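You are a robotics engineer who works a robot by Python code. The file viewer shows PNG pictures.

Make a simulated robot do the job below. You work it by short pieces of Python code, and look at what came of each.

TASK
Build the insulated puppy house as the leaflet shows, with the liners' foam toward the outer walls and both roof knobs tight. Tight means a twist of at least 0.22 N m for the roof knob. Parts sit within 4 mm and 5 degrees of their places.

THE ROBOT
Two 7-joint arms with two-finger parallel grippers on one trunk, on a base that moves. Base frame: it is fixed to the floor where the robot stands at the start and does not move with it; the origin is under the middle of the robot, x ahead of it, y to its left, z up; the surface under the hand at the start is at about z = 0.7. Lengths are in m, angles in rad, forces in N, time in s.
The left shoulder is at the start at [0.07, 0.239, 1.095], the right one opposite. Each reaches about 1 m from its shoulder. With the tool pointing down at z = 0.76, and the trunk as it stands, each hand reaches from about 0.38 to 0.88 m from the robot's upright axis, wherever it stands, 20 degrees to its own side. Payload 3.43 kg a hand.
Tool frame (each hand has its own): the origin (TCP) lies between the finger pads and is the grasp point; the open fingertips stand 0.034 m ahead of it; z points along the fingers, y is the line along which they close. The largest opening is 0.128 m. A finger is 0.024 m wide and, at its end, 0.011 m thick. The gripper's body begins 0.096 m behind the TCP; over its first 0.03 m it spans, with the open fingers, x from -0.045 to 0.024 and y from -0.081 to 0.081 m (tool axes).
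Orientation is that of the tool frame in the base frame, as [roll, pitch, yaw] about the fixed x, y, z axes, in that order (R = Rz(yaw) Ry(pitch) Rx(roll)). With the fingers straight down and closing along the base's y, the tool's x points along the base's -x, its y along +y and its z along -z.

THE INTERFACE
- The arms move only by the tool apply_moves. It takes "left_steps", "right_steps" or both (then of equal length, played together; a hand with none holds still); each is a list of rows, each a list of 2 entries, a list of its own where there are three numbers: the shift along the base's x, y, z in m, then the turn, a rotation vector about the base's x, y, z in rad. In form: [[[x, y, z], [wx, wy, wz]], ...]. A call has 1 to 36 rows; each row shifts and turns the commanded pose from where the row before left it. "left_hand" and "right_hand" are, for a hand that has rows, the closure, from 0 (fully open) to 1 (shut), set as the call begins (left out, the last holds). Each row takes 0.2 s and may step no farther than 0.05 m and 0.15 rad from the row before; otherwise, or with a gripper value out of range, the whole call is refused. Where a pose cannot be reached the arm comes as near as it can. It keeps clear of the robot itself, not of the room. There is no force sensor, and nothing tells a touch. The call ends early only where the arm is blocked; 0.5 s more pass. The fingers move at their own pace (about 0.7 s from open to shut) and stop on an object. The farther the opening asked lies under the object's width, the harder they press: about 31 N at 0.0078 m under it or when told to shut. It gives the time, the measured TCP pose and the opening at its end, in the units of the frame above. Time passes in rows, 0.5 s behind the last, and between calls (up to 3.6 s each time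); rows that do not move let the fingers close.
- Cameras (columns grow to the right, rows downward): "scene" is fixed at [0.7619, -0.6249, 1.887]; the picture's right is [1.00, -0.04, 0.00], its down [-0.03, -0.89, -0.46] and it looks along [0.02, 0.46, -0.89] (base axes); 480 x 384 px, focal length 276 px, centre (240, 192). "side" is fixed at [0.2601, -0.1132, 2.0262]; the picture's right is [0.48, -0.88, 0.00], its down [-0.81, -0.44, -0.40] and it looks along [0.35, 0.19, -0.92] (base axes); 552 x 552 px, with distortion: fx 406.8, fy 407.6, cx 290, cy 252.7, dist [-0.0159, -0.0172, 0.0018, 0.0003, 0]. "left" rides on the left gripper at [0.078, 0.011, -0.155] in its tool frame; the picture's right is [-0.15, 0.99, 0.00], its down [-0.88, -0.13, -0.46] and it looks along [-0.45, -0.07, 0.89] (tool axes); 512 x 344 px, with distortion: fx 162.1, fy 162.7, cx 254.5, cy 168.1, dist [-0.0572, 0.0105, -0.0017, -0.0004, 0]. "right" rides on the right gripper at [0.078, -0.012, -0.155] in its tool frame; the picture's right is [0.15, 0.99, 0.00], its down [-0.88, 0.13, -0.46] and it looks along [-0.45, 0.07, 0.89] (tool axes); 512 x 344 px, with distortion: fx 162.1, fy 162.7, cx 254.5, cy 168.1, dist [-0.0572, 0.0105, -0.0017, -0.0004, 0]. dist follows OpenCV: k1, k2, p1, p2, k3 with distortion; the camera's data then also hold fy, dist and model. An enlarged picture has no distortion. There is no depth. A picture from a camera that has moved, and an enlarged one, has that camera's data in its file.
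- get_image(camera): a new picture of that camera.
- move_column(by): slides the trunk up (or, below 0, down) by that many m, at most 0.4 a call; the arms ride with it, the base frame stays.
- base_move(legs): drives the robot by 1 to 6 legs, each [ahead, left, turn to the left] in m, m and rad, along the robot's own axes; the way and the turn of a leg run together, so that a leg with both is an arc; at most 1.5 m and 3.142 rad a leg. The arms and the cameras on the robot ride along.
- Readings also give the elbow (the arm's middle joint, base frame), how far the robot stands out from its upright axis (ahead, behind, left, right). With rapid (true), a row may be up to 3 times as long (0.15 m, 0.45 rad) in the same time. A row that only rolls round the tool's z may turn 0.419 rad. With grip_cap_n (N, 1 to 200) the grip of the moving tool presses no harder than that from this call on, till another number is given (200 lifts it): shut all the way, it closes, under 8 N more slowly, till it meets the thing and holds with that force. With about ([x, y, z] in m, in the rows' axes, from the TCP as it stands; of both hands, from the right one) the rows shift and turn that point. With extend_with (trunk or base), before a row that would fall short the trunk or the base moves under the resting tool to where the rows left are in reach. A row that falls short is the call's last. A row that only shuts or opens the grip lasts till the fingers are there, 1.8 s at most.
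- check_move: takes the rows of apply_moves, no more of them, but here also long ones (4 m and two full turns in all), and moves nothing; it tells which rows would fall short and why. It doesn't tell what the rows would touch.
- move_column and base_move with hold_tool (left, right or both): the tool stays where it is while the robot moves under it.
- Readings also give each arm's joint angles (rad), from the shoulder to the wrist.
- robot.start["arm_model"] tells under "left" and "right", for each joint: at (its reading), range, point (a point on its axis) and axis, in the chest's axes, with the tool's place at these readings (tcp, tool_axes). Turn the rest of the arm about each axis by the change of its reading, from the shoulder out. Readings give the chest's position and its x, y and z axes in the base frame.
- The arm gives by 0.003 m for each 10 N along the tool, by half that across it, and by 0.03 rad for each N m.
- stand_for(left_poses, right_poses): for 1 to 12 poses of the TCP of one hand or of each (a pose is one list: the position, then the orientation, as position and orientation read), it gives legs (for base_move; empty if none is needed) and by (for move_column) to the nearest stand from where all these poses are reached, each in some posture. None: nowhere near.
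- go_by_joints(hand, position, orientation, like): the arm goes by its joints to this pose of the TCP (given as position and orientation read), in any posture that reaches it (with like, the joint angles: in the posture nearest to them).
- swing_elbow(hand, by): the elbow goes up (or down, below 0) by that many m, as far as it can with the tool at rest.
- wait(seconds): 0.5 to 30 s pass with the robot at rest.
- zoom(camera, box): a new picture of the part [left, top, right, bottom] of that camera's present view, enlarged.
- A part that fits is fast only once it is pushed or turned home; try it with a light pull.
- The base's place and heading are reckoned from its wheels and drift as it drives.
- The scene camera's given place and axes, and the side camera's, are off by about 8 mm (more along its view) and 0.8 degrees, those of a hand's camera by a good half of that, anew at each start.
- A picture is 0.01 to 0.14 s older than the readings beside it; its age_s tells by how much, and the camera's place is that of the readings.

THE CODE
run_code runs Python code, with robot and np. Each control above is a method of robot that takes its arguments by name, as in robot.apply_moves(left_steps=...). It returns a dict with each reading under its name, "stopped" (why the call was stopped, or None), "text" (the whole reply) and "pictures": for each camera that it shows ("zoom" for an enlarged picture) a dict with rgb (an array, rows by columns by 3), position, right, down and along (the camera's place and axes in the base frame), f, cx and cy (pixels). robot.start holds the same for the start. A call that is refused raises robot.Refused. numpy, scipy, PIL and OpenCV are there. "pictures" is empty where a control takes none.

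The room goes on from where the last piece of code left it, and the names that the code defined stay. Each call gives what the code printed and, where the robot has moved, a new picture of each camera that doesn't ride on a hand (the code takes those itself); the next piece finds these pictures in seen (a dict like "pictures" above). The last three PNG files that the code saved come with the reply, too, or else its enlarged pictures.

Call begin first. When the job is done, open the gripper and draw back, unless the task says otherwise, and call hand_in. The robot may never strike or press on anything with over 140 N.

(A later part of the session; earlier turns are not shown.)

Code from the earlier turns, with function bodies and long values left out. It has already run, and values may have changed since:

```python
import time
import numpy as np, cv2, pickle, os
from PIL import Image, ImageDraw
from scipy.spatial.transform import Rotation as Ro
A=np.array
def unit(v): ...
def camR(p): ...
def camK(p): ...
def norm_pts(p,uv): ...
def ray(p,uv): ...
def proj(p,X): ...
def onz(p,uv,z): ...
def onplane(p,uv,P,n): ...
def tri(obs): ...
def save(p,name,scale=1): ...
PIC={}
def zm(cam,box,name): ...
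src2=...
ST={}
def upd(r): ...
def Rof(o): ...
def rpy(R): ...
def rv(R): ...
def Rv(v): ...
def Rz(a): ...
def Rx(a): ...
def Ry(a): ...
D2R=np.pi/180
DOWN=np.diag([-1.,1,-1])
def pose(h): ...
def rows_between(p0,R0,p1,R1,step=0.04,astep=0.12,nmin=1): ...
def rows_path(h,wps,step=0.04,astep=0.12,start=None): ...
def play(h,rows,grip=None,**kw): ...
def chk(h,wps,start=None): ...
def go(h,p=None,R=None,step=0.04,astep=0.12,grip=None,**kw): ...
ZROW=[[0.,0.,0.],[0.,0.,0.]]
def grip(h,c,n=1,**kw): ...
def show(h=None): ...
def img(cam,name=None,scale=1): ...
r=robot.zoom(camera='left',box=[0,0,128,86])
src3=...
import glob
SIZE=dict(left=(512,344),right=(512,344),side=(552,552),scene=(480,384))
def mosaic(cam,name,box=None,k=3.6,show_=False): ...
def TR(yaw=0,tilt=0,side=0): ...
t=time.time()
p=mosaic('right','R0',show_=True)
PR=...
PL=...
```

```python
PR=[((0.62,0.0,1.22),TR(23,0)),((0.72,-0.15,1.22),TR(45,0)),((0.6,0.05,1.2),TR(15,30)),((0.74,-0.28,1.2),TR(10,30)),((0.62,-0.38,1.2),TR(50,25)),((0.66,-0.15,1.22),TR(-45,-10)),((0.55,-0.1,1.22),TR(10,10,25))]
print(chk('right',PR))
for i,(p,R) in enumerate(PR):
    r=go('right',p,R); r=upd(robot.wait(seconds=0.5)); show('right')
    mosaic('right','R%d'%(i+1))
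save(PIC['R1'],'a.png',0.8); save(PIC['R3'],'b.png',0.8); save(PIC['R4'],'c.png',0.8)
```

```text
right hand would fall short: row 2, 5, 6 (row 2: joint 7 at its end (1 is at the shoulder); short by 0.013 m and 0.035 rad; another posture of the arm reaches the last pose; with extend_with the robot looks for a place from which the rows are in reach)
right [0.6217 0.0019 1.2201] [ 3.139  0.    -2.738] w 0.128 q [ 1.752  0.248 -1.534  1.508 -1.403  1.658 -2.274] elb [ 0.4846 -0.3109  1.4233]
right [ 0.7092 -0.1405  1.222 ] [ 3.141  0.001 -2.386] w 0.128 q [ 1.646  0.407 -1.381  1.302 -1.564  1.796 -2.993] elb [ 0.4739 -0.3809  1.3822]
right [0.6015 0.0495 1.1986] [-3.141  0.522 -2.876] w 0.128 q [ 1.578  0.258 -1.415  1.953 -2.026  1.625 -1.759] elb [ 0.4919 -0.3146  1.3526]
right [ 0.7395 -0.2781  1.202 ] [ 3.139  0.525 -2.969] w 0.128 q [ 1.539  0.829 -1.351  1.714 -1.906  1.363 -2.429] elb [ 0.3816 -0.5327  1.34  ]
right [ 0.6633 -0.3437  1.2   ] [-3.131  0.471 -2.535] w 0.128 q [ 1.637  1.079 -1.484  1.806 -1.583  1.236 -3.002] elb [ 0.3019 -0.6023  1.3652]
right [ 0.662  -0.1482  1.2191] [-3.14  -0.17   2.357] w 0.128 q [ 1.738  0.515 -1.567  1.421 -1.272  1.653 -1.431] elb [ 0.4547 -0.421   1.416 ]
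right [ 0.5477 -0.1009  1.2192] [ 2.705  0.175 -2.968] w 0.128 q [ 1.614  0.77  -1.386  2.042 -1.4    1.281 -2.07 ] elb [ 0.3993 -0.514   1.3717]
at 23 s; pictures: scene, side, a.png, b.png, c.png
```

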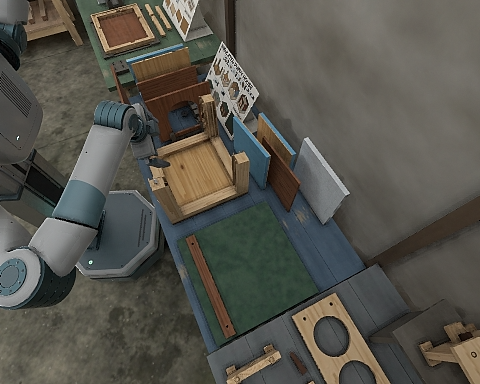

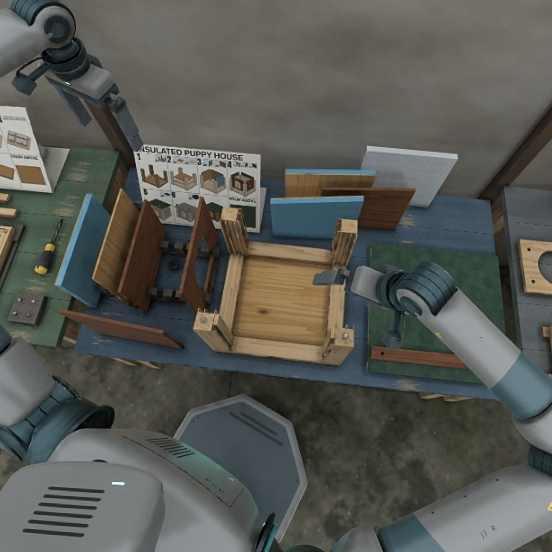

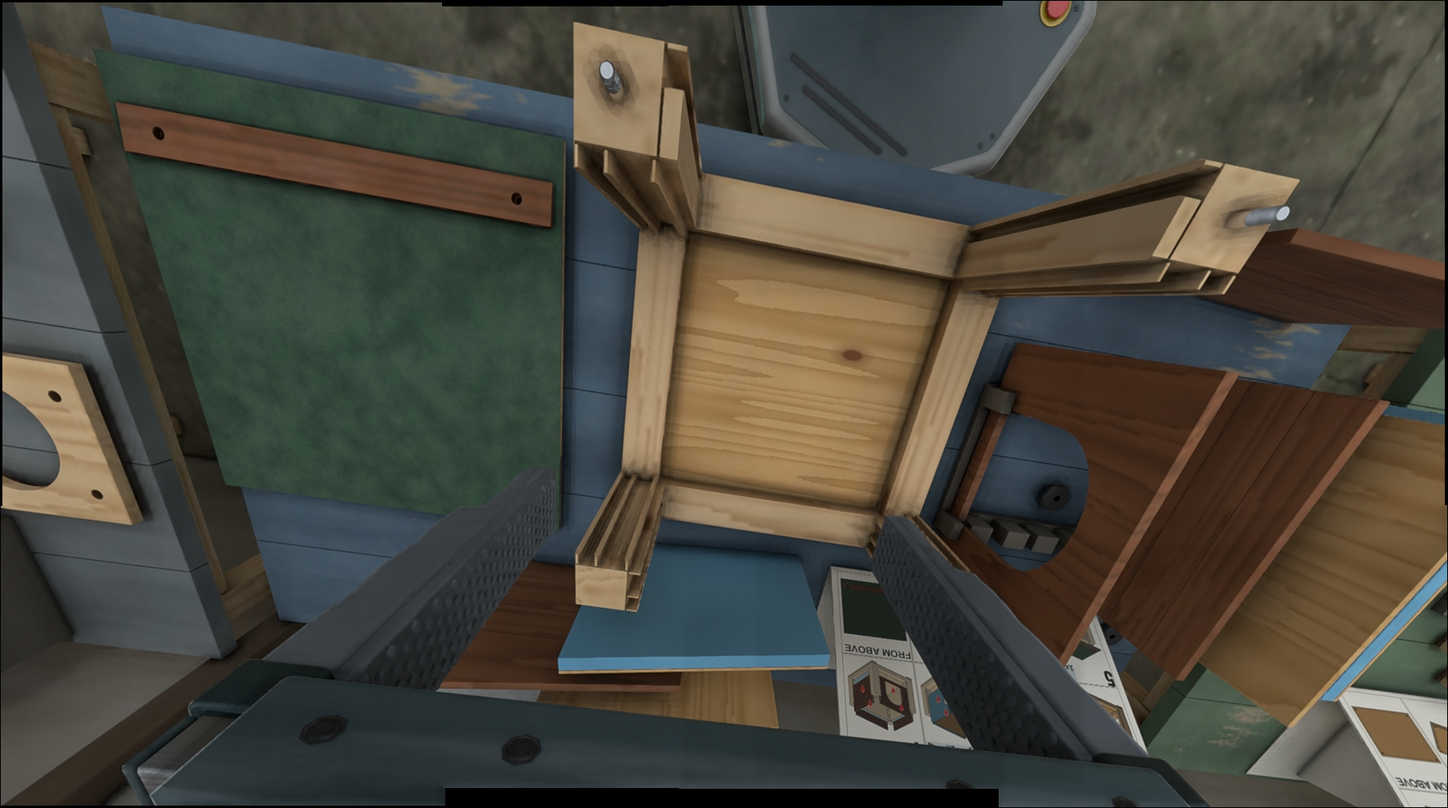

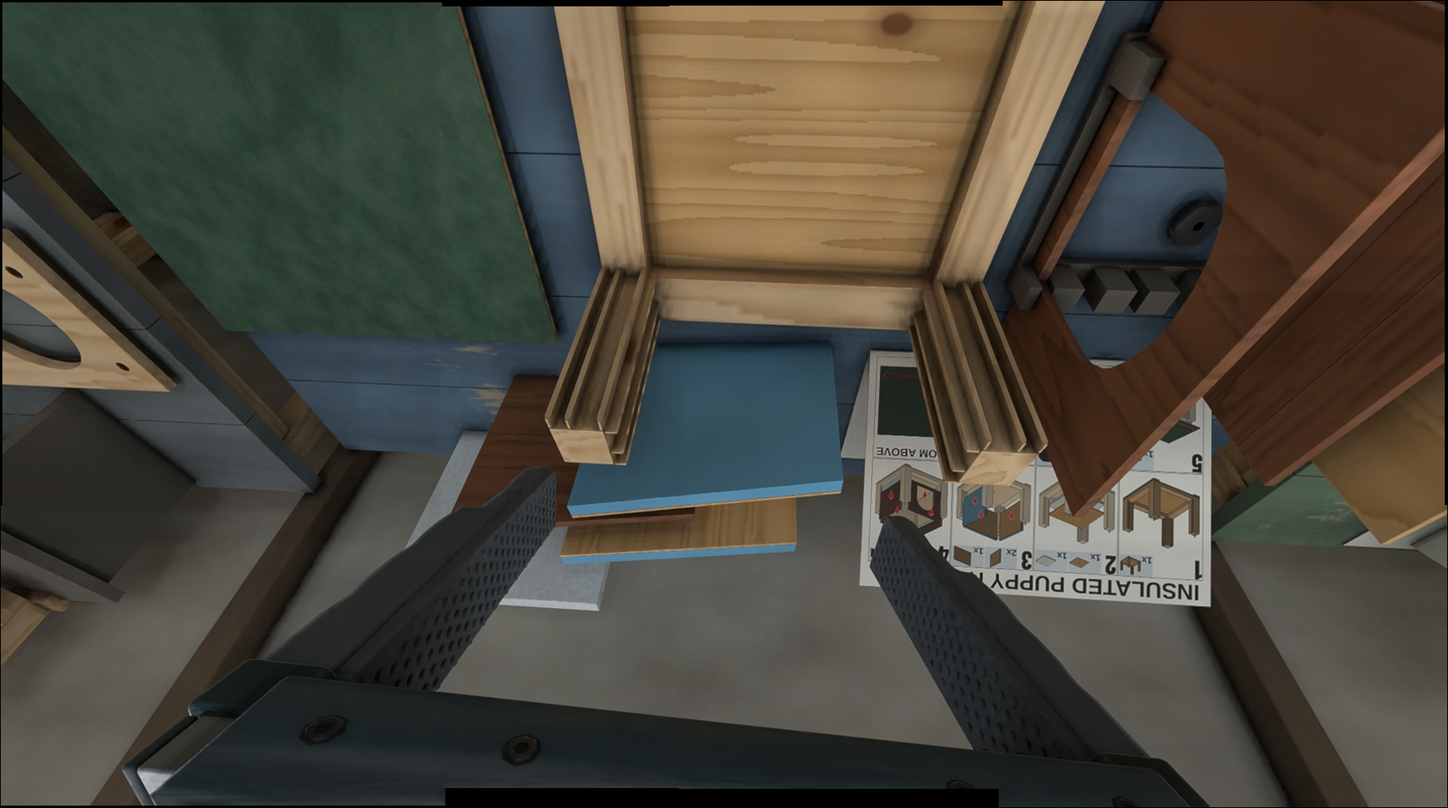

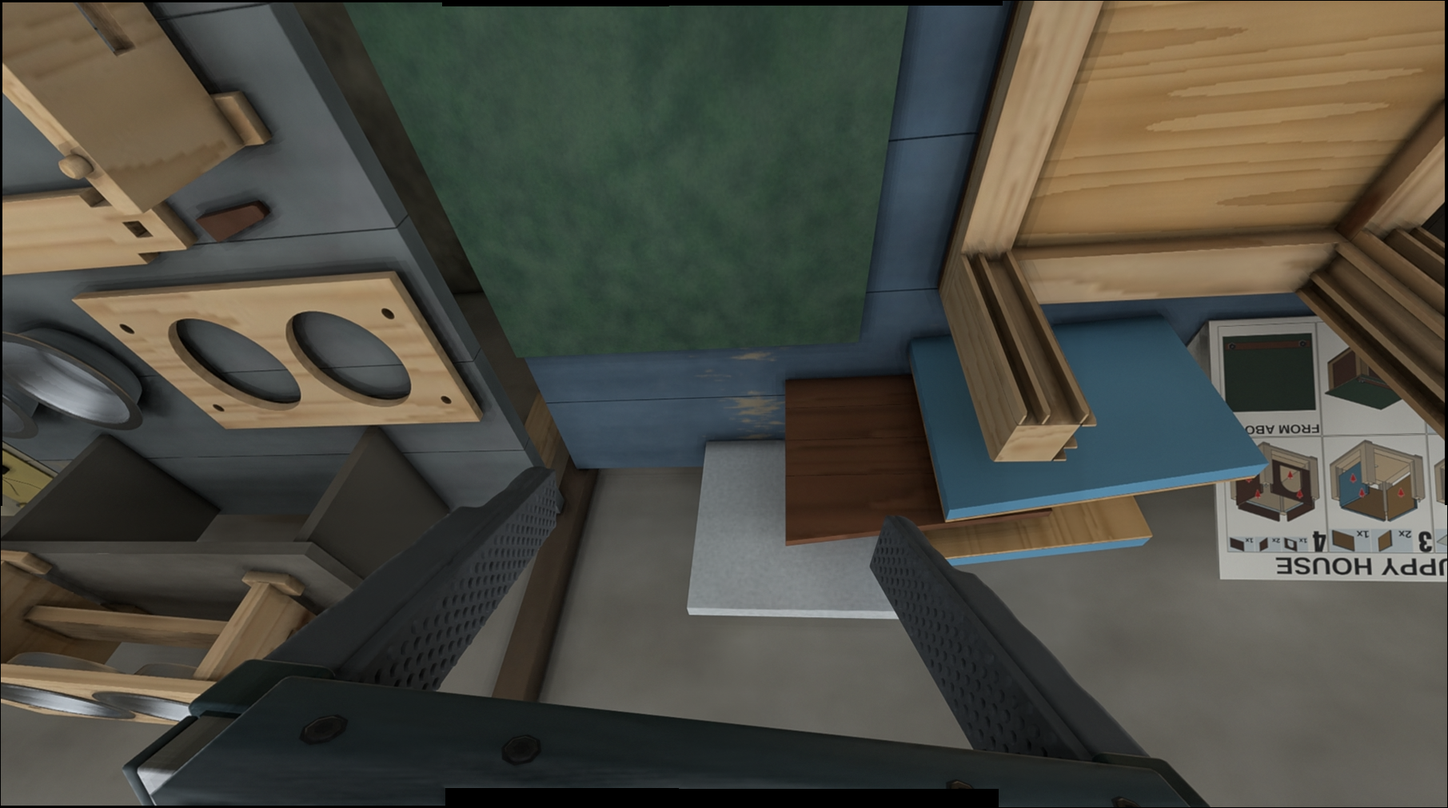

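```python
go('right',(0.42,-0.45,1.25),TR(0,0)); upd(robot.wait(seconds=0.5)); show('right')
mosaic('right','R8')
mosaic('left','L0')
PL=[((0.5,0.45,1.22),TR(23,0)),((0.55,0.35,1.22),TR(-30,0)),((0.52,0.42,1.22),TR(20,25)),((0.62,0.28,1.22),TR(-60,25)),((0.72,0.22,1.22),TR(0,25)),((0.6,0.15,1.22),TR(23,0)),((0.5,0.5,1.22),TR(70,-10)),((0.42,0.6,1.22),TR(20,10,-25))]
print(chk('left',PL))
for i,(p,R) in enumerate(PL):
    r=go('left',p,R); r=upd(robot.wait(seconds=0.5)); show('left')
    mosaic('left','L%d'%(i+1))
save(PIC['L1'],'a.png',0.8); save(PIC['L2'],'b.png',0.8); save(PIC['L8'],'c.png',0.8)
```

```text
right [ 0.4175 -0.4478  1.2522] [ 3.142 -0.004 -3.139] w 0.128 q [ 1.749  1.396 -1.342  2.162 -1.311  1.887 -2.332] elb [ 0.1746 -0.655   1.3783]
left hand would fall short: row 6 (row 6: joint 1, 2 at its end (1 is at the shoulder); short by 0.036 m and 0.157 rad; another posture of the arm reaches the last pose; with extend_with the robot looks for a place from which the rows are in reach)
left [0.498  0.4509 1.2194] [ 3.14   0.002 -2.742] w 0.1281 q [-0.408  2.224  0.246  1.955  2.066 -1.157  0.895] elb [0.2039 0.5786 1.577 ]
left [0.5504 0.3496 1.2208] [-3.14   0.001  2.619] w 0.1281 q [-0.665  2.353  0.567  1.904  2.082 -1.166  0.175] elb [0.2833 0.5285 1.5749]
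left [0.5194 0.4197 1.2188] [-3.135  0.435 -2.788] w 0.1281 q [-0.33   2.217  0.227  2.267  1.482 -0.932  1.398] elb [0.1852 0.5765 1.5829]
left [0.6213 0.2801 1.221 ] [3.135 0.438 2.094] w 0.1281 q [-0.831  2.253  0.756  1.845  2.131 -0.866 -0.421] elb [0.2978 0.5562 1.5211]
left [0.7194 0.2194 1.2178] [3.141 0.432 3.136] w 0.1281 q [-0.976  2.564  0.901  1.717  1.635 -0.979  1.07 ] elb [0.39   0.4529 1.5323]
left [0.6236 0.1655 1.2219] [-3.118  0.092 -2.817] w 0.1281 q [-1.155  2.555  1.278  1.752  1.81  -1.422  1.433] elb [0.4148 0.4522 1.4845]
left [0.5005 0.5012 1.2198] [ 3.139 -0.176 -1.92 ] w 0.1281 q [-0.7    1.887  0.763  1.754  1.988 -1.557  1.611] elb [0.1874 0.6392 1.4495]
left [0.421  0.6005 1.2199] [-2.705  0.174 -2.79 ] w 0.1281 q [-0.478  1.333  0.974  1.806  1.803 -1.74   0.475] elb [0.0536 0.6629 1.2708]
at 50 s; pictures: scene, side, a.png, b.png, c.png
```

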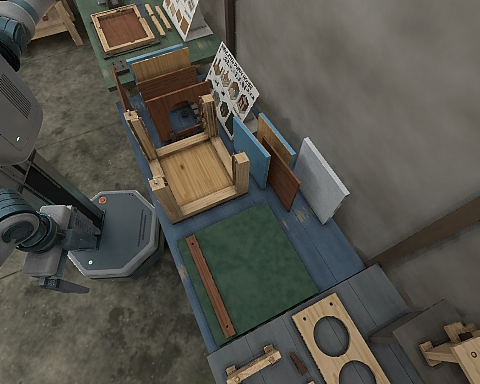

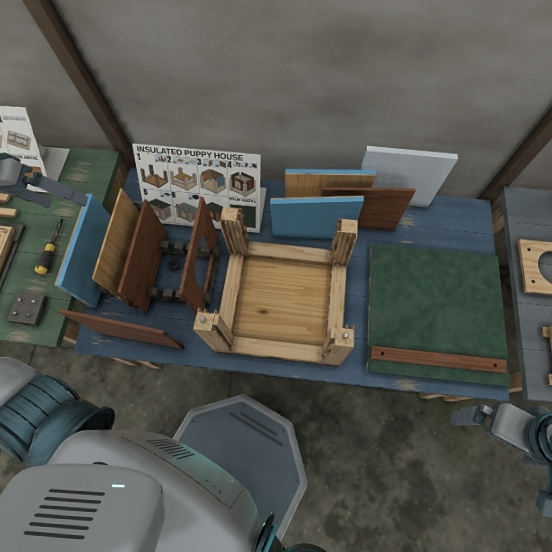

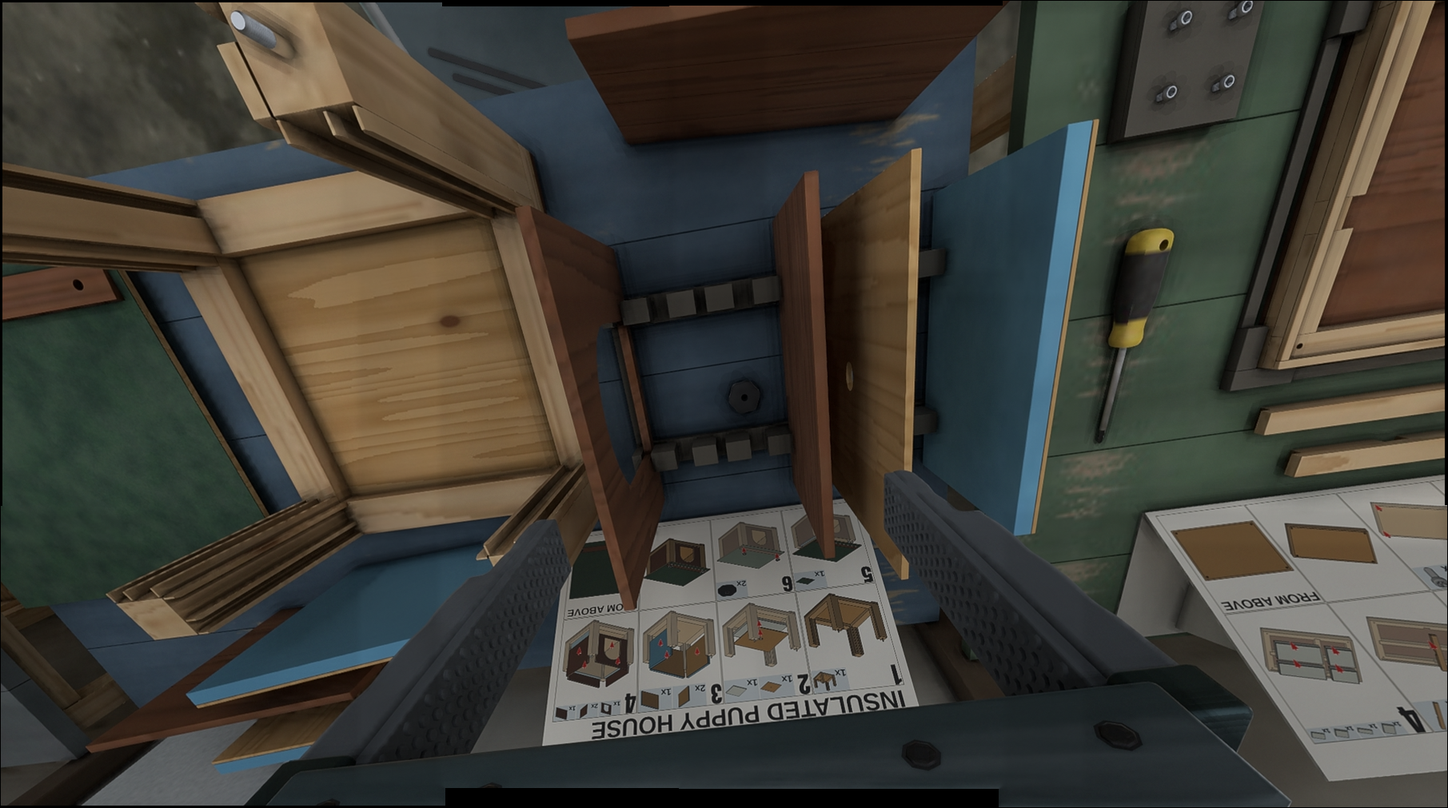

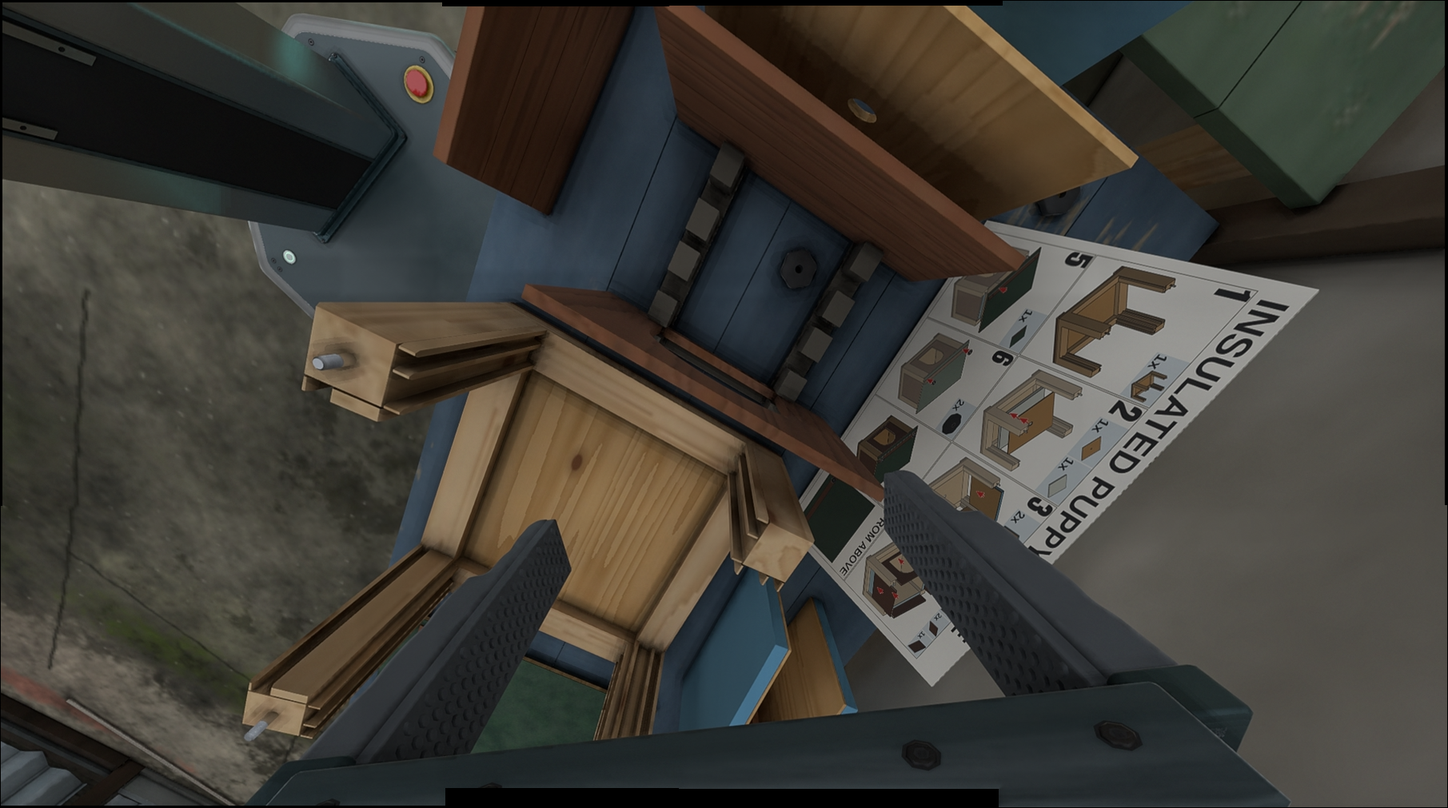

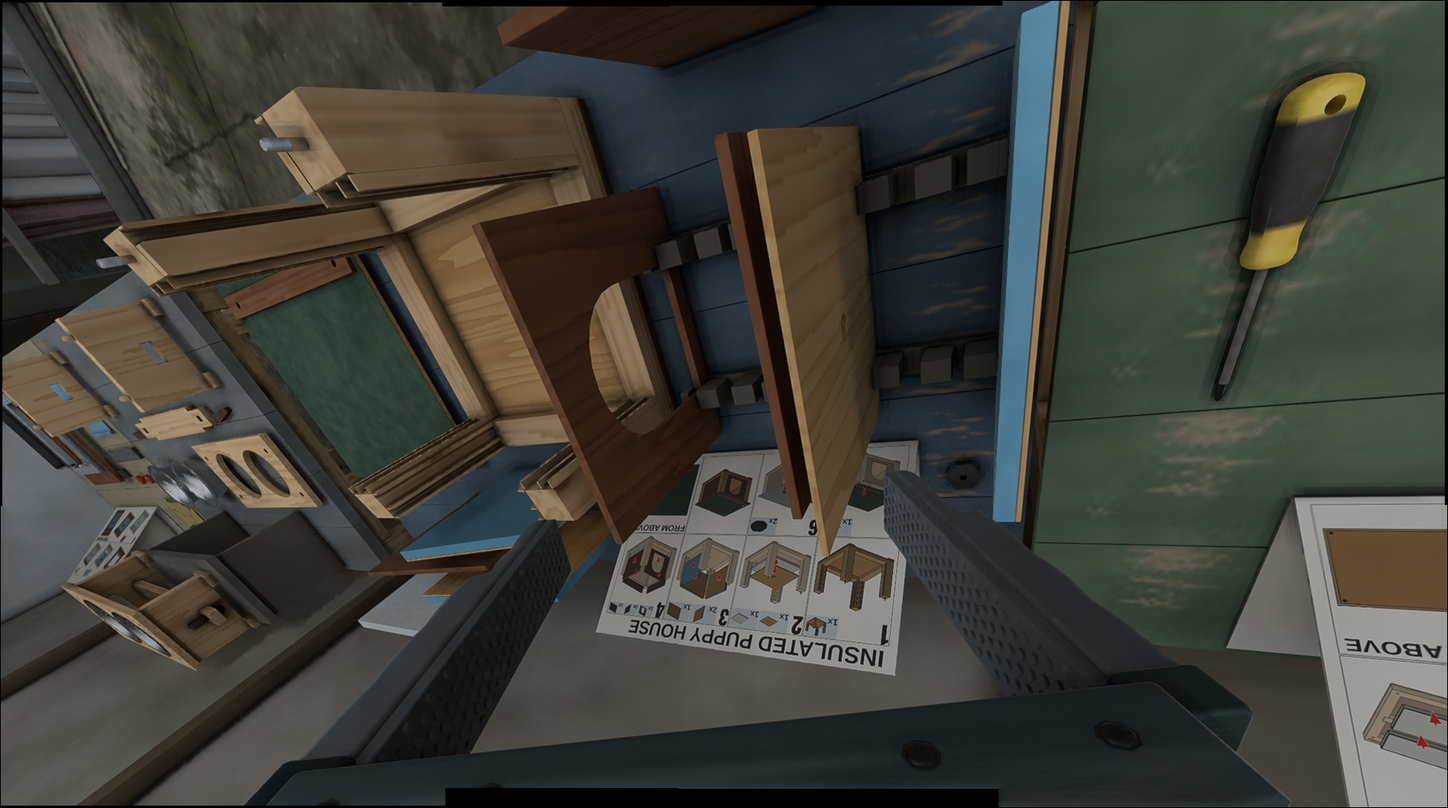

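```python
mosaic('side','S0',box=[0,110,552,420],k=4); mosaic('scene','C0',box=[80,0,420,384],k=5)
src4 = r'''
def gmask(p):
    h,w=p['rgb'].shape[:2]; m=(p['rgb'].sum(2)>0).astype(np.uint8)*255
    if p['cam'] in('left','right'):
        ref=GM[p['cam']]
        pts=np.array([(A(q)*ref_s-A(ref[1]))/ref[0]*p['f']+A([p['cx'],p['cy']]) for q in ref[2]]).astype(np.int32)
        cv2.fillPoly(m,[pts],0)
    return cv2.erode(m,np.ones((13,13),np.uint8))
ref_s=1/0.8
def topH(p,z,res,x0,y0):
    # ortho px (c,r) -> X=x0-r*res, Y=y0-c*res
    K,_=camK(p); R=camR(p); o=A(p['position'])
    M=A([[0,-res,x0-o[0]],[-res,0,y0-o[1]],[0,0,z-o[2]]]); return K@R.T@M
sift=cv2.SIFT_create(contrastThreshold=0.012,edgeThreshold=8)
def gray(rgb):
    return cv2.cvtColor((255*(rgb/255.)**0.7).astype(np.uint8),cv2.COLOR_RGB2GRAY)
def feats(p):
    g=gray(p['rgb']); m=gmask(p); out=[]
    H=topH(p,0.75,0.0008,1.35,1.15); sz=(2900,1800)
    gw=cv2.warpPerspective(g,H,sz,flags=cv2.WARP_INVERSE_MAP|cv2.INTER_LINEAR); mw=cv2.warpPerspective(m,H,sz,flags=cv2.WARP_INVERSE_MAP|cv2.INTER_NEAREST)
    yy,xx=np.mgrid[:sz[1],:sz[0]]; mw[(H[2,0]*xx+H[2,1]*yy+H[2,2])<0.05]=0
    k,d=sift.detectAndCompute(gw,mw); uv=cv2.perspectiveTransform(A([q.pt for q in k],float)[None]-0.25,H)[0]
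    k2,d2=sift.detectAndCompute(g,m); uv2=A([q.pt for q in k2])-0.25
    uv=np.vstack([uv,uv2]); d=np.vstack([d,d2]); d=np.sqrt(d/d.sum(1,keepdims=True)).astype(np.float32)
    return uv,d,len(k)
def rays(p,uv):
    n=(A(uv)-[p['cx'],p['cy']])/p['f']; d=np.c_[n,np.ones(len(n))]@camR(p).T; return d/np.linalg.norm(d,axis=1,keepdims=True)
def tri2(o1,d1,o2,d2):
    w=o1-o2; b=(d1*d2).sum(1); d=d1@w; e=d2@w; den=1-b*b+1e-12
    s=(b*e-d)/den; t=(e-b*d)/den; X1=o1+d1*s[:,None]; X2=o2+d2*t[:,None]
    return (X1+X2)/2,np.linalg.norm(X1-X2,axis=1),s,t
def match(p,q,Fp,Fq,tol=0.025):
    out=[]
    for sl in (0,1):
        ia=np.arange(Fp[2]) if sl==0 else np.arange(Fp[2],len(Fp[0])); ib=np.arange(Fq[2]) if sl==0 else np.arange(Fq[2],len(Fq[0]))
        Sm=Fp[1][ia]@Fq[1][ib].T
        j=Sm.argmax(1); best=Sm[np.arange(len(ia)),j]; back=Sm.argmax(0); Sm[np.arange(len(ia)),j]=0; sec=Sm.max(1)
        ok=(np.sqrt(np.maximum(2-2*best,0))<0.78*np.sqrt(np.maximum(2-2*sec,0)))&(back[j]==np.arange(len(ia)))
        out.append(np.c_[ia[ok],ib[j[ok]]])
    m=np.vstack(out)
    if len(m)==0: return m
    X,e,s,t=tri2(A(p['position']),rays(p,Fp[0][m[:,0]]),A(q['position']),rays(q,Fq[0][m[:,1]]))
    ok=(s>0.1)&(t>0.1)&(e<tol*(s+t)/2)&(X[:,2]>-0.1)&(X[:,2]<1.15)&(s<2.3)
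    return m[ok]
'''
open('feat.py','w').write(src4); exec(src4)
GM={'right':(PIC['R1']['f'],(PIC['R1']['cx'],PIC['R1']['cy']),[(90,830),(110,750),(190,690),(250,650),(450,500),(535,455),(570,470),(570,530),(450,685),(965,735),(860,570),(880,505),(920,510),(985,570),(1180,760),(1230,830)]),
    'left':(PIC['L1']['f'],(PIC['L1']['cx'],PIC['L1']['cy']),[(210,830),(280,750),(465,575),(545,510),(580,565),(480,745),(995,690),(875,540),(880,465),(920,462),(990,510),(1170,655),(1265,710),(1320,830)])}
names=['R%d'%i for i in range(9)]+['L%d'%i for i in range(9)]+['S0','C0']
t=time.time(); FE={n:feats(PIC[n]) for n in names}; print(time.time()-t,{n:len(FE[n][0]) for n in names})
save(PIC['S0'],'a.png',0.8); save(PIC['C0'],'b.png',0.7)
```

```text
109.68388223648071 {'R0': 8830, 'R1': 6253, 'R2': 5687, 'R3': 5021, 'R4': 4367, 'R5': 4981, 'R6': 7483, 'R7': 6519, 'R8': 8044, 'L0': 10673, 'L1': 9170, 'L2': 8357, 'L3': 8181, 'L4': 6857, 'L5': 6204, 'L6': 6908, 'L7': 8682, 'L8': 9282, 'S0': 9253, 'C0': 12899}
at 50 s; pictures: a.png, b.png
```

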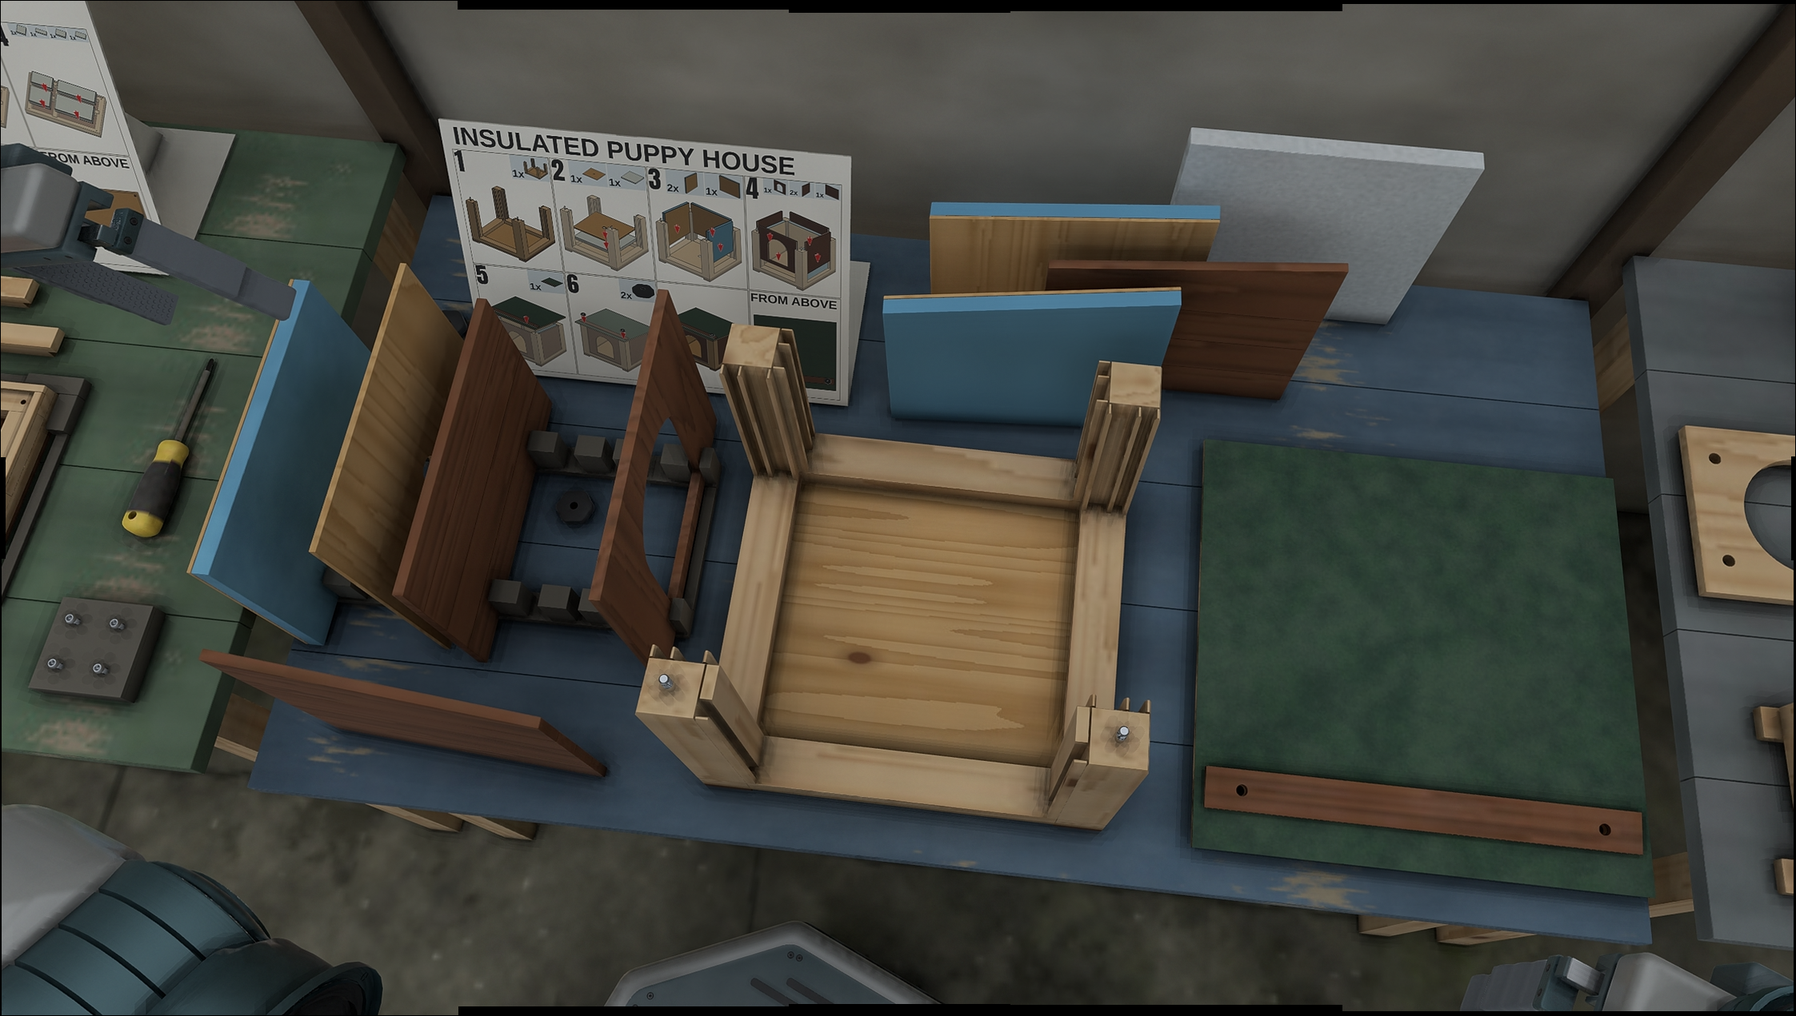

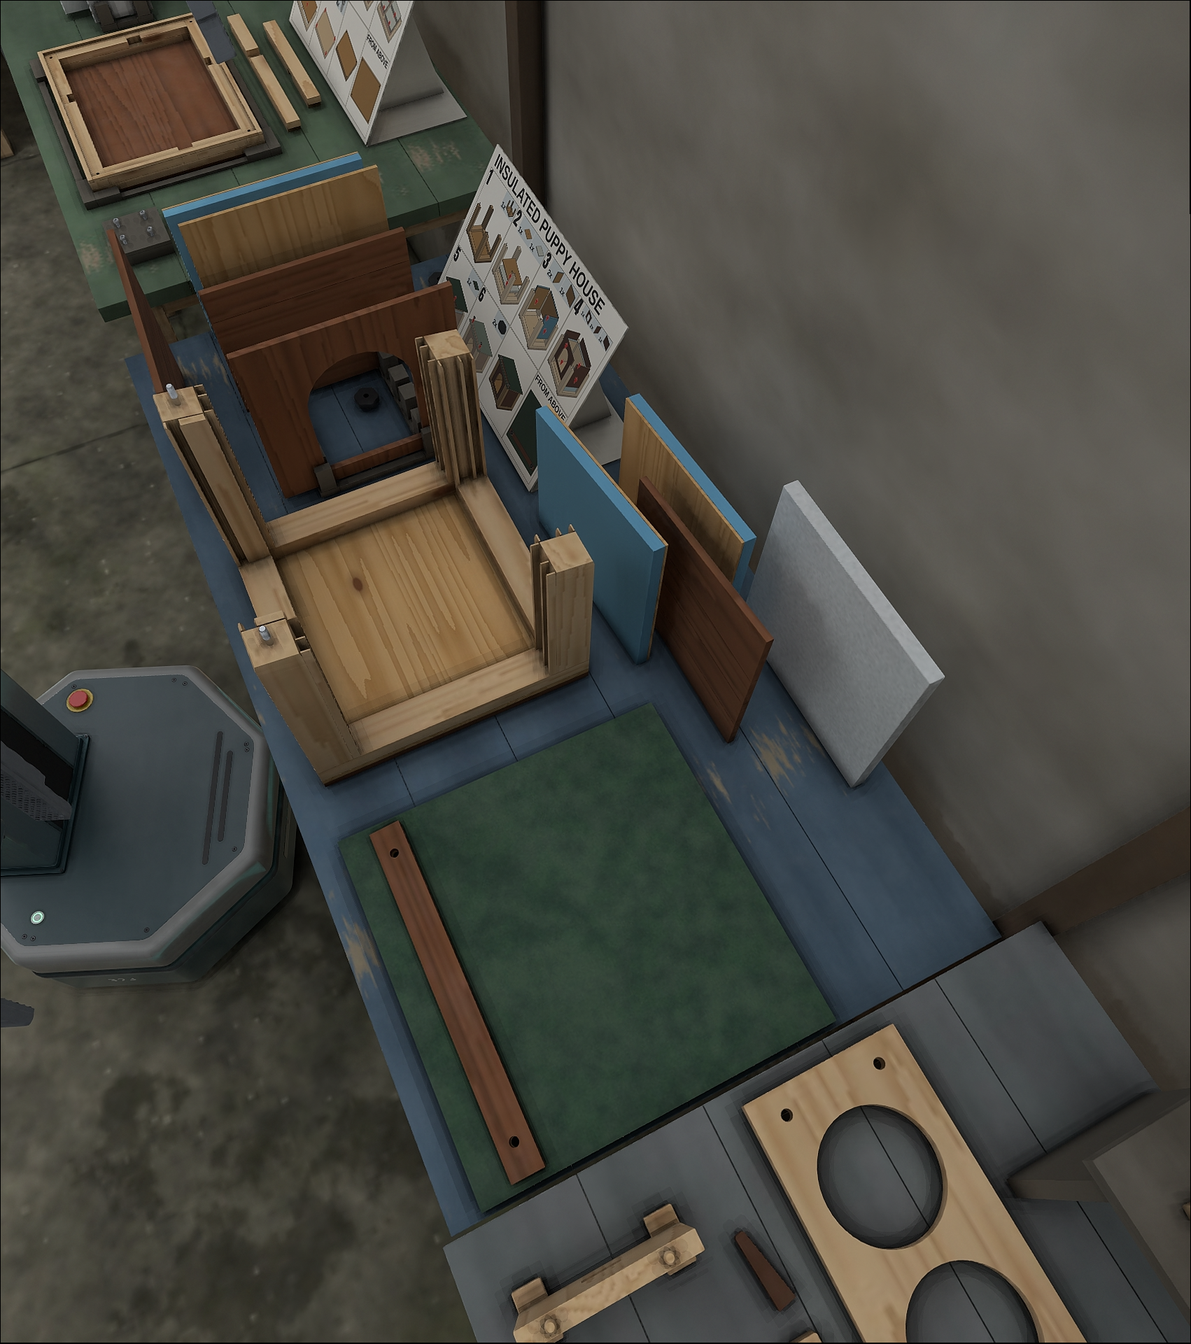

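```python
t=time.time(); MT={}
for i,a in enumerate(names):
    for b in names[i+1:]:
        m=match(PIC[a],PIC[b],FE[a],FE[b],tol=0.035)
        if len(m)>=10: MT[a,b]=m
print(time.time()-t,len(MT),sum(len(m) for m in MT.values()))
print({k:len(v) for k,v in MT.items()})
pickle.dump((FE,MT),open('fe.pkl','wb'))
```

```text
101.67751908302307 190 65043
{('R0', 'R1'): 514, ('R0', 'R2'): 362, ('R0', 'R3'): 597, ('R0', 'R4'): 227, ('R0', 'R5'): 224, ('R0', 'R6'): 773, ('R0', 'R7'): 581, ('R0', 'R8'): 1287, ('R0', 'L0'): 462, ('R0', 'L1'): 196, ('R0', 'L2'): 490, ('R0', 'L3'): 232, ('R0', 'L4'): 202, ('R0', 'L5'): 200, ('R0', 'L6'): 463, ('R0', 'L7'): 100, ('R0', 'L8'): 233, ('R0', 'S0'): 595, ('R0', 'C0'): 608, ('R1', 'R2'): 658, ('R1', 'R3'): 526, ('R1', 'R4'): 238, ('R1', 'R5'): 255, ('R1', 'R6'): 486, ('R1', 'R7'): 527, ('R1', 'R8'): 260, ('R1', 'L0'): 272, ('R1', 'L1'): 211, ('R1', 'L2'): 145, ('R1', 'L3'): 213, ('R1', 'L4'): 174, ('R1', 'L5'): 177, ('R1', 'L6'): 484, ('R1', 'L7'): 145, ('R1', 'L8'): 142, ('R1', 'S0'): 513, ('R1', 'C0'): 358, ('R2', 'R3'): 160, ('R2', 'R4'): 248, ('R2', 'R5'): 246, ('R2', 'R6'): 408, ('R2', 'R7'): 375, ('R2', 'R8'): 153, ('R2', 'L0'): 188, ('R2', 'L1'): 129, ('R2', 'L2'): 99, ('R2', 'L3'): 77, ('R2', 'L4'): 134, ('R2', 'L5'): 103, ('R2', 'L6'): 216, ('R2', 'L7'): 229, ('R2', 'L8'): 84, ('R2', 'S0'): 280, ('R2', 'C0'): 286, ('R3', 'R4'): 419, ('R3', 'R5'): 180, ('R3', 'R6'): 280, ('R3', 'R7'): 353, ('R3', 'R8'): 199, ('R3', 'L0'): 249, ('R3', 'L1'): 315, ('R3', 'L2'): 229, ('R3', 'L3'): 450, ('R3', 'L4'): 142, ('R3', 'L5'): 373, ('R3', 'L6'): 494, ('R3', 'L7'): 250, ('R3', 'L8'): 268, ('R3', 'S0'): 523, ('R3', 'C0'): 135, ('R4', 'R5'): 359, ('R4', 'R6'): 243, ('R4', 'R7'): 300, ('R4', 'R8'): 163, ('R4', 'L0'): 238, ('R4', 'L1'): 158, ('R4',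 'L2'): 105, ('R4', 'L3'): 221, ('R4', 'L4'): 165, ('R4', 'L5'): 298, ('R4', 'L6'): 201, ('R4', 'L7'): 120, ('R4', 'L8'): 176, ('R4', 'S0'): 344, ('R4', 'C0'): 157, ('R5', 'R6'): 185, ('R5', 'R7'): 374, ('R5', 'R8'): 152, ('R5', 'L0'): 107, ('R5', 'L1'): 84, ('R5', 'L2'): 66, ('R5', 'L3'): 83, ('R5', 'L4'): 80, ('R5', 'L5'): 86, ('R5', 'L6'): 129, ('R5', 'L7'): 52, ('R5', 'L8'): 78, ('R5', 'S0'): 203, ('R5', 'C0'): 182, ('R6', 'R7'): 403, ('R6', 'R8'): 774, ('R6', 'L0'): 405, ('R6', 'L1'): 170, ('R6', 'L2'): 811, ('R6', 'L3'): 115, ('R6', 'L4'): 624, ('R6', 'L5'): 156, ('R6', 'L6'): 259, ('R6', 'L7'): 134, ('R6', 'L8'): 99, ('R6', 'S0'): 358, ('R6', 'C0'): 497, ('R7', 'R8'): 341, ('R7', 'L0'): 165, ('R7', 'L1'): 176, ('R7', 'L2'): 125, ('R7', 'L3'): 180, ('R7', 'L4'): 122, ('R7', 'L5'): 101, ('R7', 'L6'): 280, ('R7', 'L7'): 109, ('R7', 'L8'): 157, ('R7', 'S0'): 365, ('R7', 'C0'): 309, ('R8', 'L0'): 358, ('R8', 'L1'): 63, ('R8', 'L2'): 423, ('R8', 'L3'): 40, ('R8', 'L4'): 192, ('R8', 'L5'): 25, ('R8', 'L6'): 82, ('R8', 'L7'): 22, ('R8', 'L8'): 190, ('R8', 'S0'): 204, ('R8', 'C0'): 481, ('L0', 'L1'): 1160, ('L0', 'L2'): 914, ('L0', 'L3'): 761, ('L0', 'L4'): 585, ('L0', 'L5'): 495, ('L0', 'L6'): 475, ('L0', 'L7'): 854, ('L0', 'L8'): 754, ('L0', 'S0'): 587, ('L0', 'C0'): 238, ('L1', 'L2'): 739, ('L1', 'L3'): 1348, ('L1', 'L4'): 299, ('L1', 'L5'): 495, ('L1', 'L6'): 493, ('L1', 'L7'): 977, ('L1', 'L8'): 727, ('L1', 'S0'): 728, ('L1', 'C0'): 149, ('L2', 'L3'): 699, ('L2', 'L4'): 553, ('L2', 'L5'): 466, ('L2', 'L6'): 426, ('L2', 'L7'): 733, ('L2', 'L8'): 290, ('L2', 'S0'): 604, ('L2', 'C0'): 154, ('L3', 'L4'): 297, ('L3', 'L5'): 593, ('L3', 'L6'): 603, ('L3', 'L7'): 757, ('L3', 'L8'): 725, ('L3', 'S0'): 740, ('L3', 'C0'): 139, ('L4', 'L5'): 425, ('L4', 'L6'): 280, ('L4', 'L7'):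 407, ('L4', 'L8'): 205, ('L4', 'S0'): 326, ('L4', 'C0'): 182, ('L5', 'L6'): 666, ('L5', 'L7'): 396, ('L5', 'L8'): 270, ('L5', 'S0'): 760, ('L5', 'C0'): 106, ('L6', 'L7'): 346, ('L6', 'L8'): 238, ('L6', 'S0'): 824, ('L6', 'C0'): 228, ('L7', 'L8'): 359, ('L7', 'S0'): 511, ('L7', 'C0'): 155, ('L8', 'S0'): 394, ('L8', 'C0'): 105, ('S0', 'C0'): 475}
at 50 s; pictures: none, as the robot has not moved
```

```python
for n in names[:18]:
    p=PIC[n]; h=p['cam']; tp=A(p['st'][h+'_position']); tR=Rof(p['st'][h+'_orientation'])
    print(n,(A(p['position'])-tp)@tR, rv(tR.T@camR(p)))
cams=['left','right','side','scene']
def corr_pose(p,c,e=np.zeros(6)):
    R=camR(p); o=A(p['position'])
    return o+R@c[:3]+e[:3], Rv(e[3:])@R@Rv(c[3:])
rng=np.random.default_rng(0)
PAIR=[]
for (a,b),m in MT.items():
    if len(m)>250: m=m[rng.choice(len(m),250,replace=False)]
    pa,pb=PIC[a],PIC[b]
    na=np.c_[(FE[a][0][m[:,0]]-[pa['cx'],pa['cy']])/pa['f'],np.ones(len(m))]; nb=np.c_[(FE[b][0][m[:,1]]-[pb['cx'],pb['cy']])/pb['f'],np.ones(len(m))]
    PAIR.append((names.index(a),names.index(b),na,nb))
IA=np.concatenate([[a]*len(na) for a,b,na,nb in PAIR]); IB=np.concatenate([[b]*len(na) for a,b,na,nb in PAIR]); NA=np.vstack([q[2] for q in PAIR]); NB=np.vstack([q[3] for q in PAIR])
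R0s=[camR(PIC[n]) for n in names]; O0s=[A(PIC[n]['position']) for n in names]; CI=[cams.index(PIC[n]['cam']) for n in names]; FF=A([PIC[n]['f'] for n in names])
def poses(x,pv):
    c=x[:24].reshape(4,6); e=x[28:].reshape(-1,6) if pv else np.zeros((18,6)); O=[];R=[]
    for i in range(20):
        ee=e[i] if i<18 else np.zeros(6)
        O.append(O0s[i]+R0s[i]@c[CI[i],:3]+ee[:3]); R.append(Rv(ee[3:])@R0s[i]@Rv(c[CI[i],3:])@np.diag([1+x[24+CI[i]],1+x[24+CI[i]],1]))
    return A(O),A(R)
def epi(x,pv,sel=slice(None)):
    O,R=poses(x,pv); ia,ib=IA[sel],IB[sel]
    da=np.einsum('nij,nj->ni',R[ia],NA[sel]); db=np.einsum('nij,nj->ni',R[ib],NB[sel]); t=O[ib]-O[ia]
    ga=np.cross(db,t); gb=np.cross(t,da); val=(da*ga).sum(1)
    la=np.einsum('nji,nj->ni',R[ia],ga)[:,:2]/FF[ia,None]; lb=np.einsum('nji,nj->ni',R[ib],gb)[:,:2]/FF[ib,None]
    return val/np.sqrt((la**2).sum(1)+(lb**2).sum(1))
def solve(x,pv,sig,sel,fs=1e-5,it=6,pe=(0.0005,0.001)):
    pr=np.r_[np.tile([0.004]*3+[0.008]*3,2),np.tile([0.01]*3+[0.015]*3,2),[fs]*4]
    if pv: pr=np.r_[pr,np.tile([pe[0]]*3+[pe[1]]*3,18)]
    for k in range(it):
        r=epi(x,pv,sel); w=1/(1+(r/sig)**2)/sig**2/6
        J=np.stack([(epi(x+1e-6*np.eye(len(x))[j],pv,sel)-r)/1e-6 for j in range(len(x))],1)
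        H=J.T@(J*w[:,None])+np.diag(1/pr**2); g=J.T@(w*r)+x/pr**2; x=x-np.linalg.solve(H,g)
    return x,np.sqrt(np.diag(np.linalg.inv(H)))
t=time.time(); x=np.zeros(28)
for sig in (8,3,1): x,sd=solve(x,False,sig,slice(None),it=4); r=epi(x,False); print(sig,np.median(abs(r)),(abs(r)<2).mean())
print(x[:24].reshape(4,6)*1000,x[24:]); print(time.time()-t)
```

```text
R0 [ 0.0769 -0.0111 -0.1543] [-0.3892 -0.3336  1.394 ]
R1 [ 0.0774 -0.0121 -0.1556] [-0.3894 -0.338   1.3927]
R2 [ 0.0779 -0.0114 -0.1543] [-0.3905 -0.3374  1.3967]
R3 [ 0.0784 -0.0112 -0.1546] [-0.3908 -0.3349  1.3942]
R4 [ 0.0775 -0.0116 -0.1555] [-0.3881 -0.3385  1.3948]
R5 [ 0.0767 -0.0117 -0.1552] [-0.3896 -0.337   1.3936]
R6 [ 0.0779 -0.0122 -0.1551] [-0.3875 -0.3367  1.3951]
R7 [ 0.077  -0.0119 -0.1556] [-0.3881 -0.3372  1.3967]
R8 [ 0.0774 -0.0122 -0.1545] [-0.3892 -0.3365  1.3955]
L0 [ 0.0783  0.0105 -0.155 ] [-0.3483 -0.4077  1.6821]
L1 [ 0.0776  0.0098 -0.1539] [-0.3488 -0.4065  1.6859]
L2 [ 0.0764  0.0099 -0.1544] [-0.3516 -0.407   1.6812]
L3 [ 0.0782  0.0104 -0.1575] [-0.35   -0.4038  1.6809]
L4 [ 0.0774  0.0108 -0.156 ] [-0.3506 -0.4054  1.6825]
L5 [ 0.0774  0.0098 -0.1564] [-0.3525 -0.4034  1.6831]
L6 [ 0.0777  0.0112 -0.1557] [-0.3498 -0.4026  1.6811]
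L7 [ 0.0802  0.0129 -0.1564] [-0.3509 -0.4055  1.6832]
L8 [ 0.0786  0.012  -0.1551] [-0.3471 -0.4051  1.6822]
8 0.6354654014828905 0.8881161949241705
3 0.6319099361076552 0.887654289306885
1 0.6218768273960684 0.8859093125304729
[[ 0.1275 -2.0958  3.148   3.2728 -4.3269 -2.9822]
 [-0.9082 -2.7931  3.8483 -1.1925 -1.5768  2.7244]
 [ 0.644  -0.4907 -6.5421 -4.8315 -1.624  -5.6342]
 [ 6.049   2.9326  5.0978 -0.5812  7.3629 16.133 ]] [-0. -0.  0. -0.]
5.588923215866089
at 50 s; pictures: none, as the robot has not moved
```

```python
t=time.time()
x2=np.r_[x,np.zeros(108)]; sel=np.where(abs(r)<5)[0]
for sig in (1,0.4): x2,sd=solve(x2,True,sig,sel,it=3,pe=(0.0007,0.0015)); r2=epi(x2,True); print(sig,np.median(abs(r2)),(abs(r2)<1).mean())
print(x2[:24].reshape(4,6)*1000,x2[24:28]); print(sd[:24].reshape(4,6)*1000); print(x2[28:].reshape(-1,6)*1000); print(time.time()-t)
x3,sd3=solve(x2,True,0.4,sel,fs=0.01,it=3,pe=(0.0007,0.0015)); print(x3[:24].reshape(4,6)*1000,x3[24:28],sd3[24:28]); r3=epi(x3,True); print(np.median(abs(r3)))
```

```text
1 0.19050338155963378 0.8595550309220149
0.4 0.18745809470813732 0.8593240781133722
[[-0.443  -1.5674  3.2635  4.1515 -3.5301 -2.7305]
 [-0.967  -1.3589  3.6461  0.2032 -2.1045  2.1609]
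 [ 0.8829  0.5501 -7.7199 -4.0218 -1.3449 -5.9041]
 [ 6.3454  3.9869  4.094  -0.1722  7.5045 15.6818]] [-0.  0.  0. -0.]
[[0.4056 0.5078 0.6495 0.7452 0.7228 0.7886]
 [0.4796 0.5086 0.6704 0.7875 0.7395 0.7872]
 [0.6536 0.7112 1.0614 0.6923 0.6288 0.6637]
 [0.7569 0.7236 1.1154 0.5822 0.6864 0.6657]]
[[ 0.3027 -0.2881  0.1043 -1.7748 -1.5381 -0.1287]
 [-0.6683 -0.5735 -0.1241  0.4365  1.3263  0.1273]
 [-0.0609 -0.2222  0.4326 -0.6435  0.2535  0.9494]
 [-0.103  -0.0002  0.7191 -0.0106  0.7261 -1.2083]
 [ 0.0954 -0.3817 -0.5001  0.6037  0.6593  0.3917]
 [ 0.0015  0.0781 -0.1397  0.1439 -0.0023 -2.3171]
 [ 0.1557 -0.6182 -1.2975  0.1664 -1.3964  1.5899]
 [-0.4985  0.3816  0.4093  0.6422 -0.2438  1.28  ]
 [ 0.3169  0.6498  0.3315  0.0735 -0.6183 -0.716 ]
 [ 0.0559  0.4495 -0.7261 -0.199  -0.8421  0.5353]
 [ 0.081   0.4989  0.3759  0.2686  0.5582  2.1178]
 [ 0.0047  0.2391  1.2295  1.0694  0.7758  0.4118]
 [ 0.2891  0.1567 -0.7339  0.3372 -0.2657 -1.069 ]
 [ 0.085   0.1251 -0.7292 -0.0342 -0.4521 -0.6869]
 [-0.1251  0.215   0.4602 -0.3331  0.1051  0.564 ]
 [ 0.0796 -0.0654  0.178  -0.1052 -0.1316 -1.7428]
 [ 0.4333  0.3154 -0.949  -1.1904 -0.1493  0.1601]
 [-0.4627 -0.9385  0.9524  0.4981 -0.9659  0.3408]]
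15.484107732772827
[[-0.4337 -1.5648  3.1961  4.1674 -3.5309 -2.7751]
 [-0.9673 -1.3619  3.7117  0.179  -2.0906  2.1237]
 [ 0.8615  0.5464 -7.713  -4.0232 -1.3326 -5.9476]
 [ 6.4258  4.0086  3.9381 -0.1533  7.4473 15.647 ]] [-0.0001  0.0001  0.     -0.0001] [0.0003 0.0003 0.0011 0.0008]
0.18740778100531436
at 50 s; pictures: none, as the robot has not moved
```

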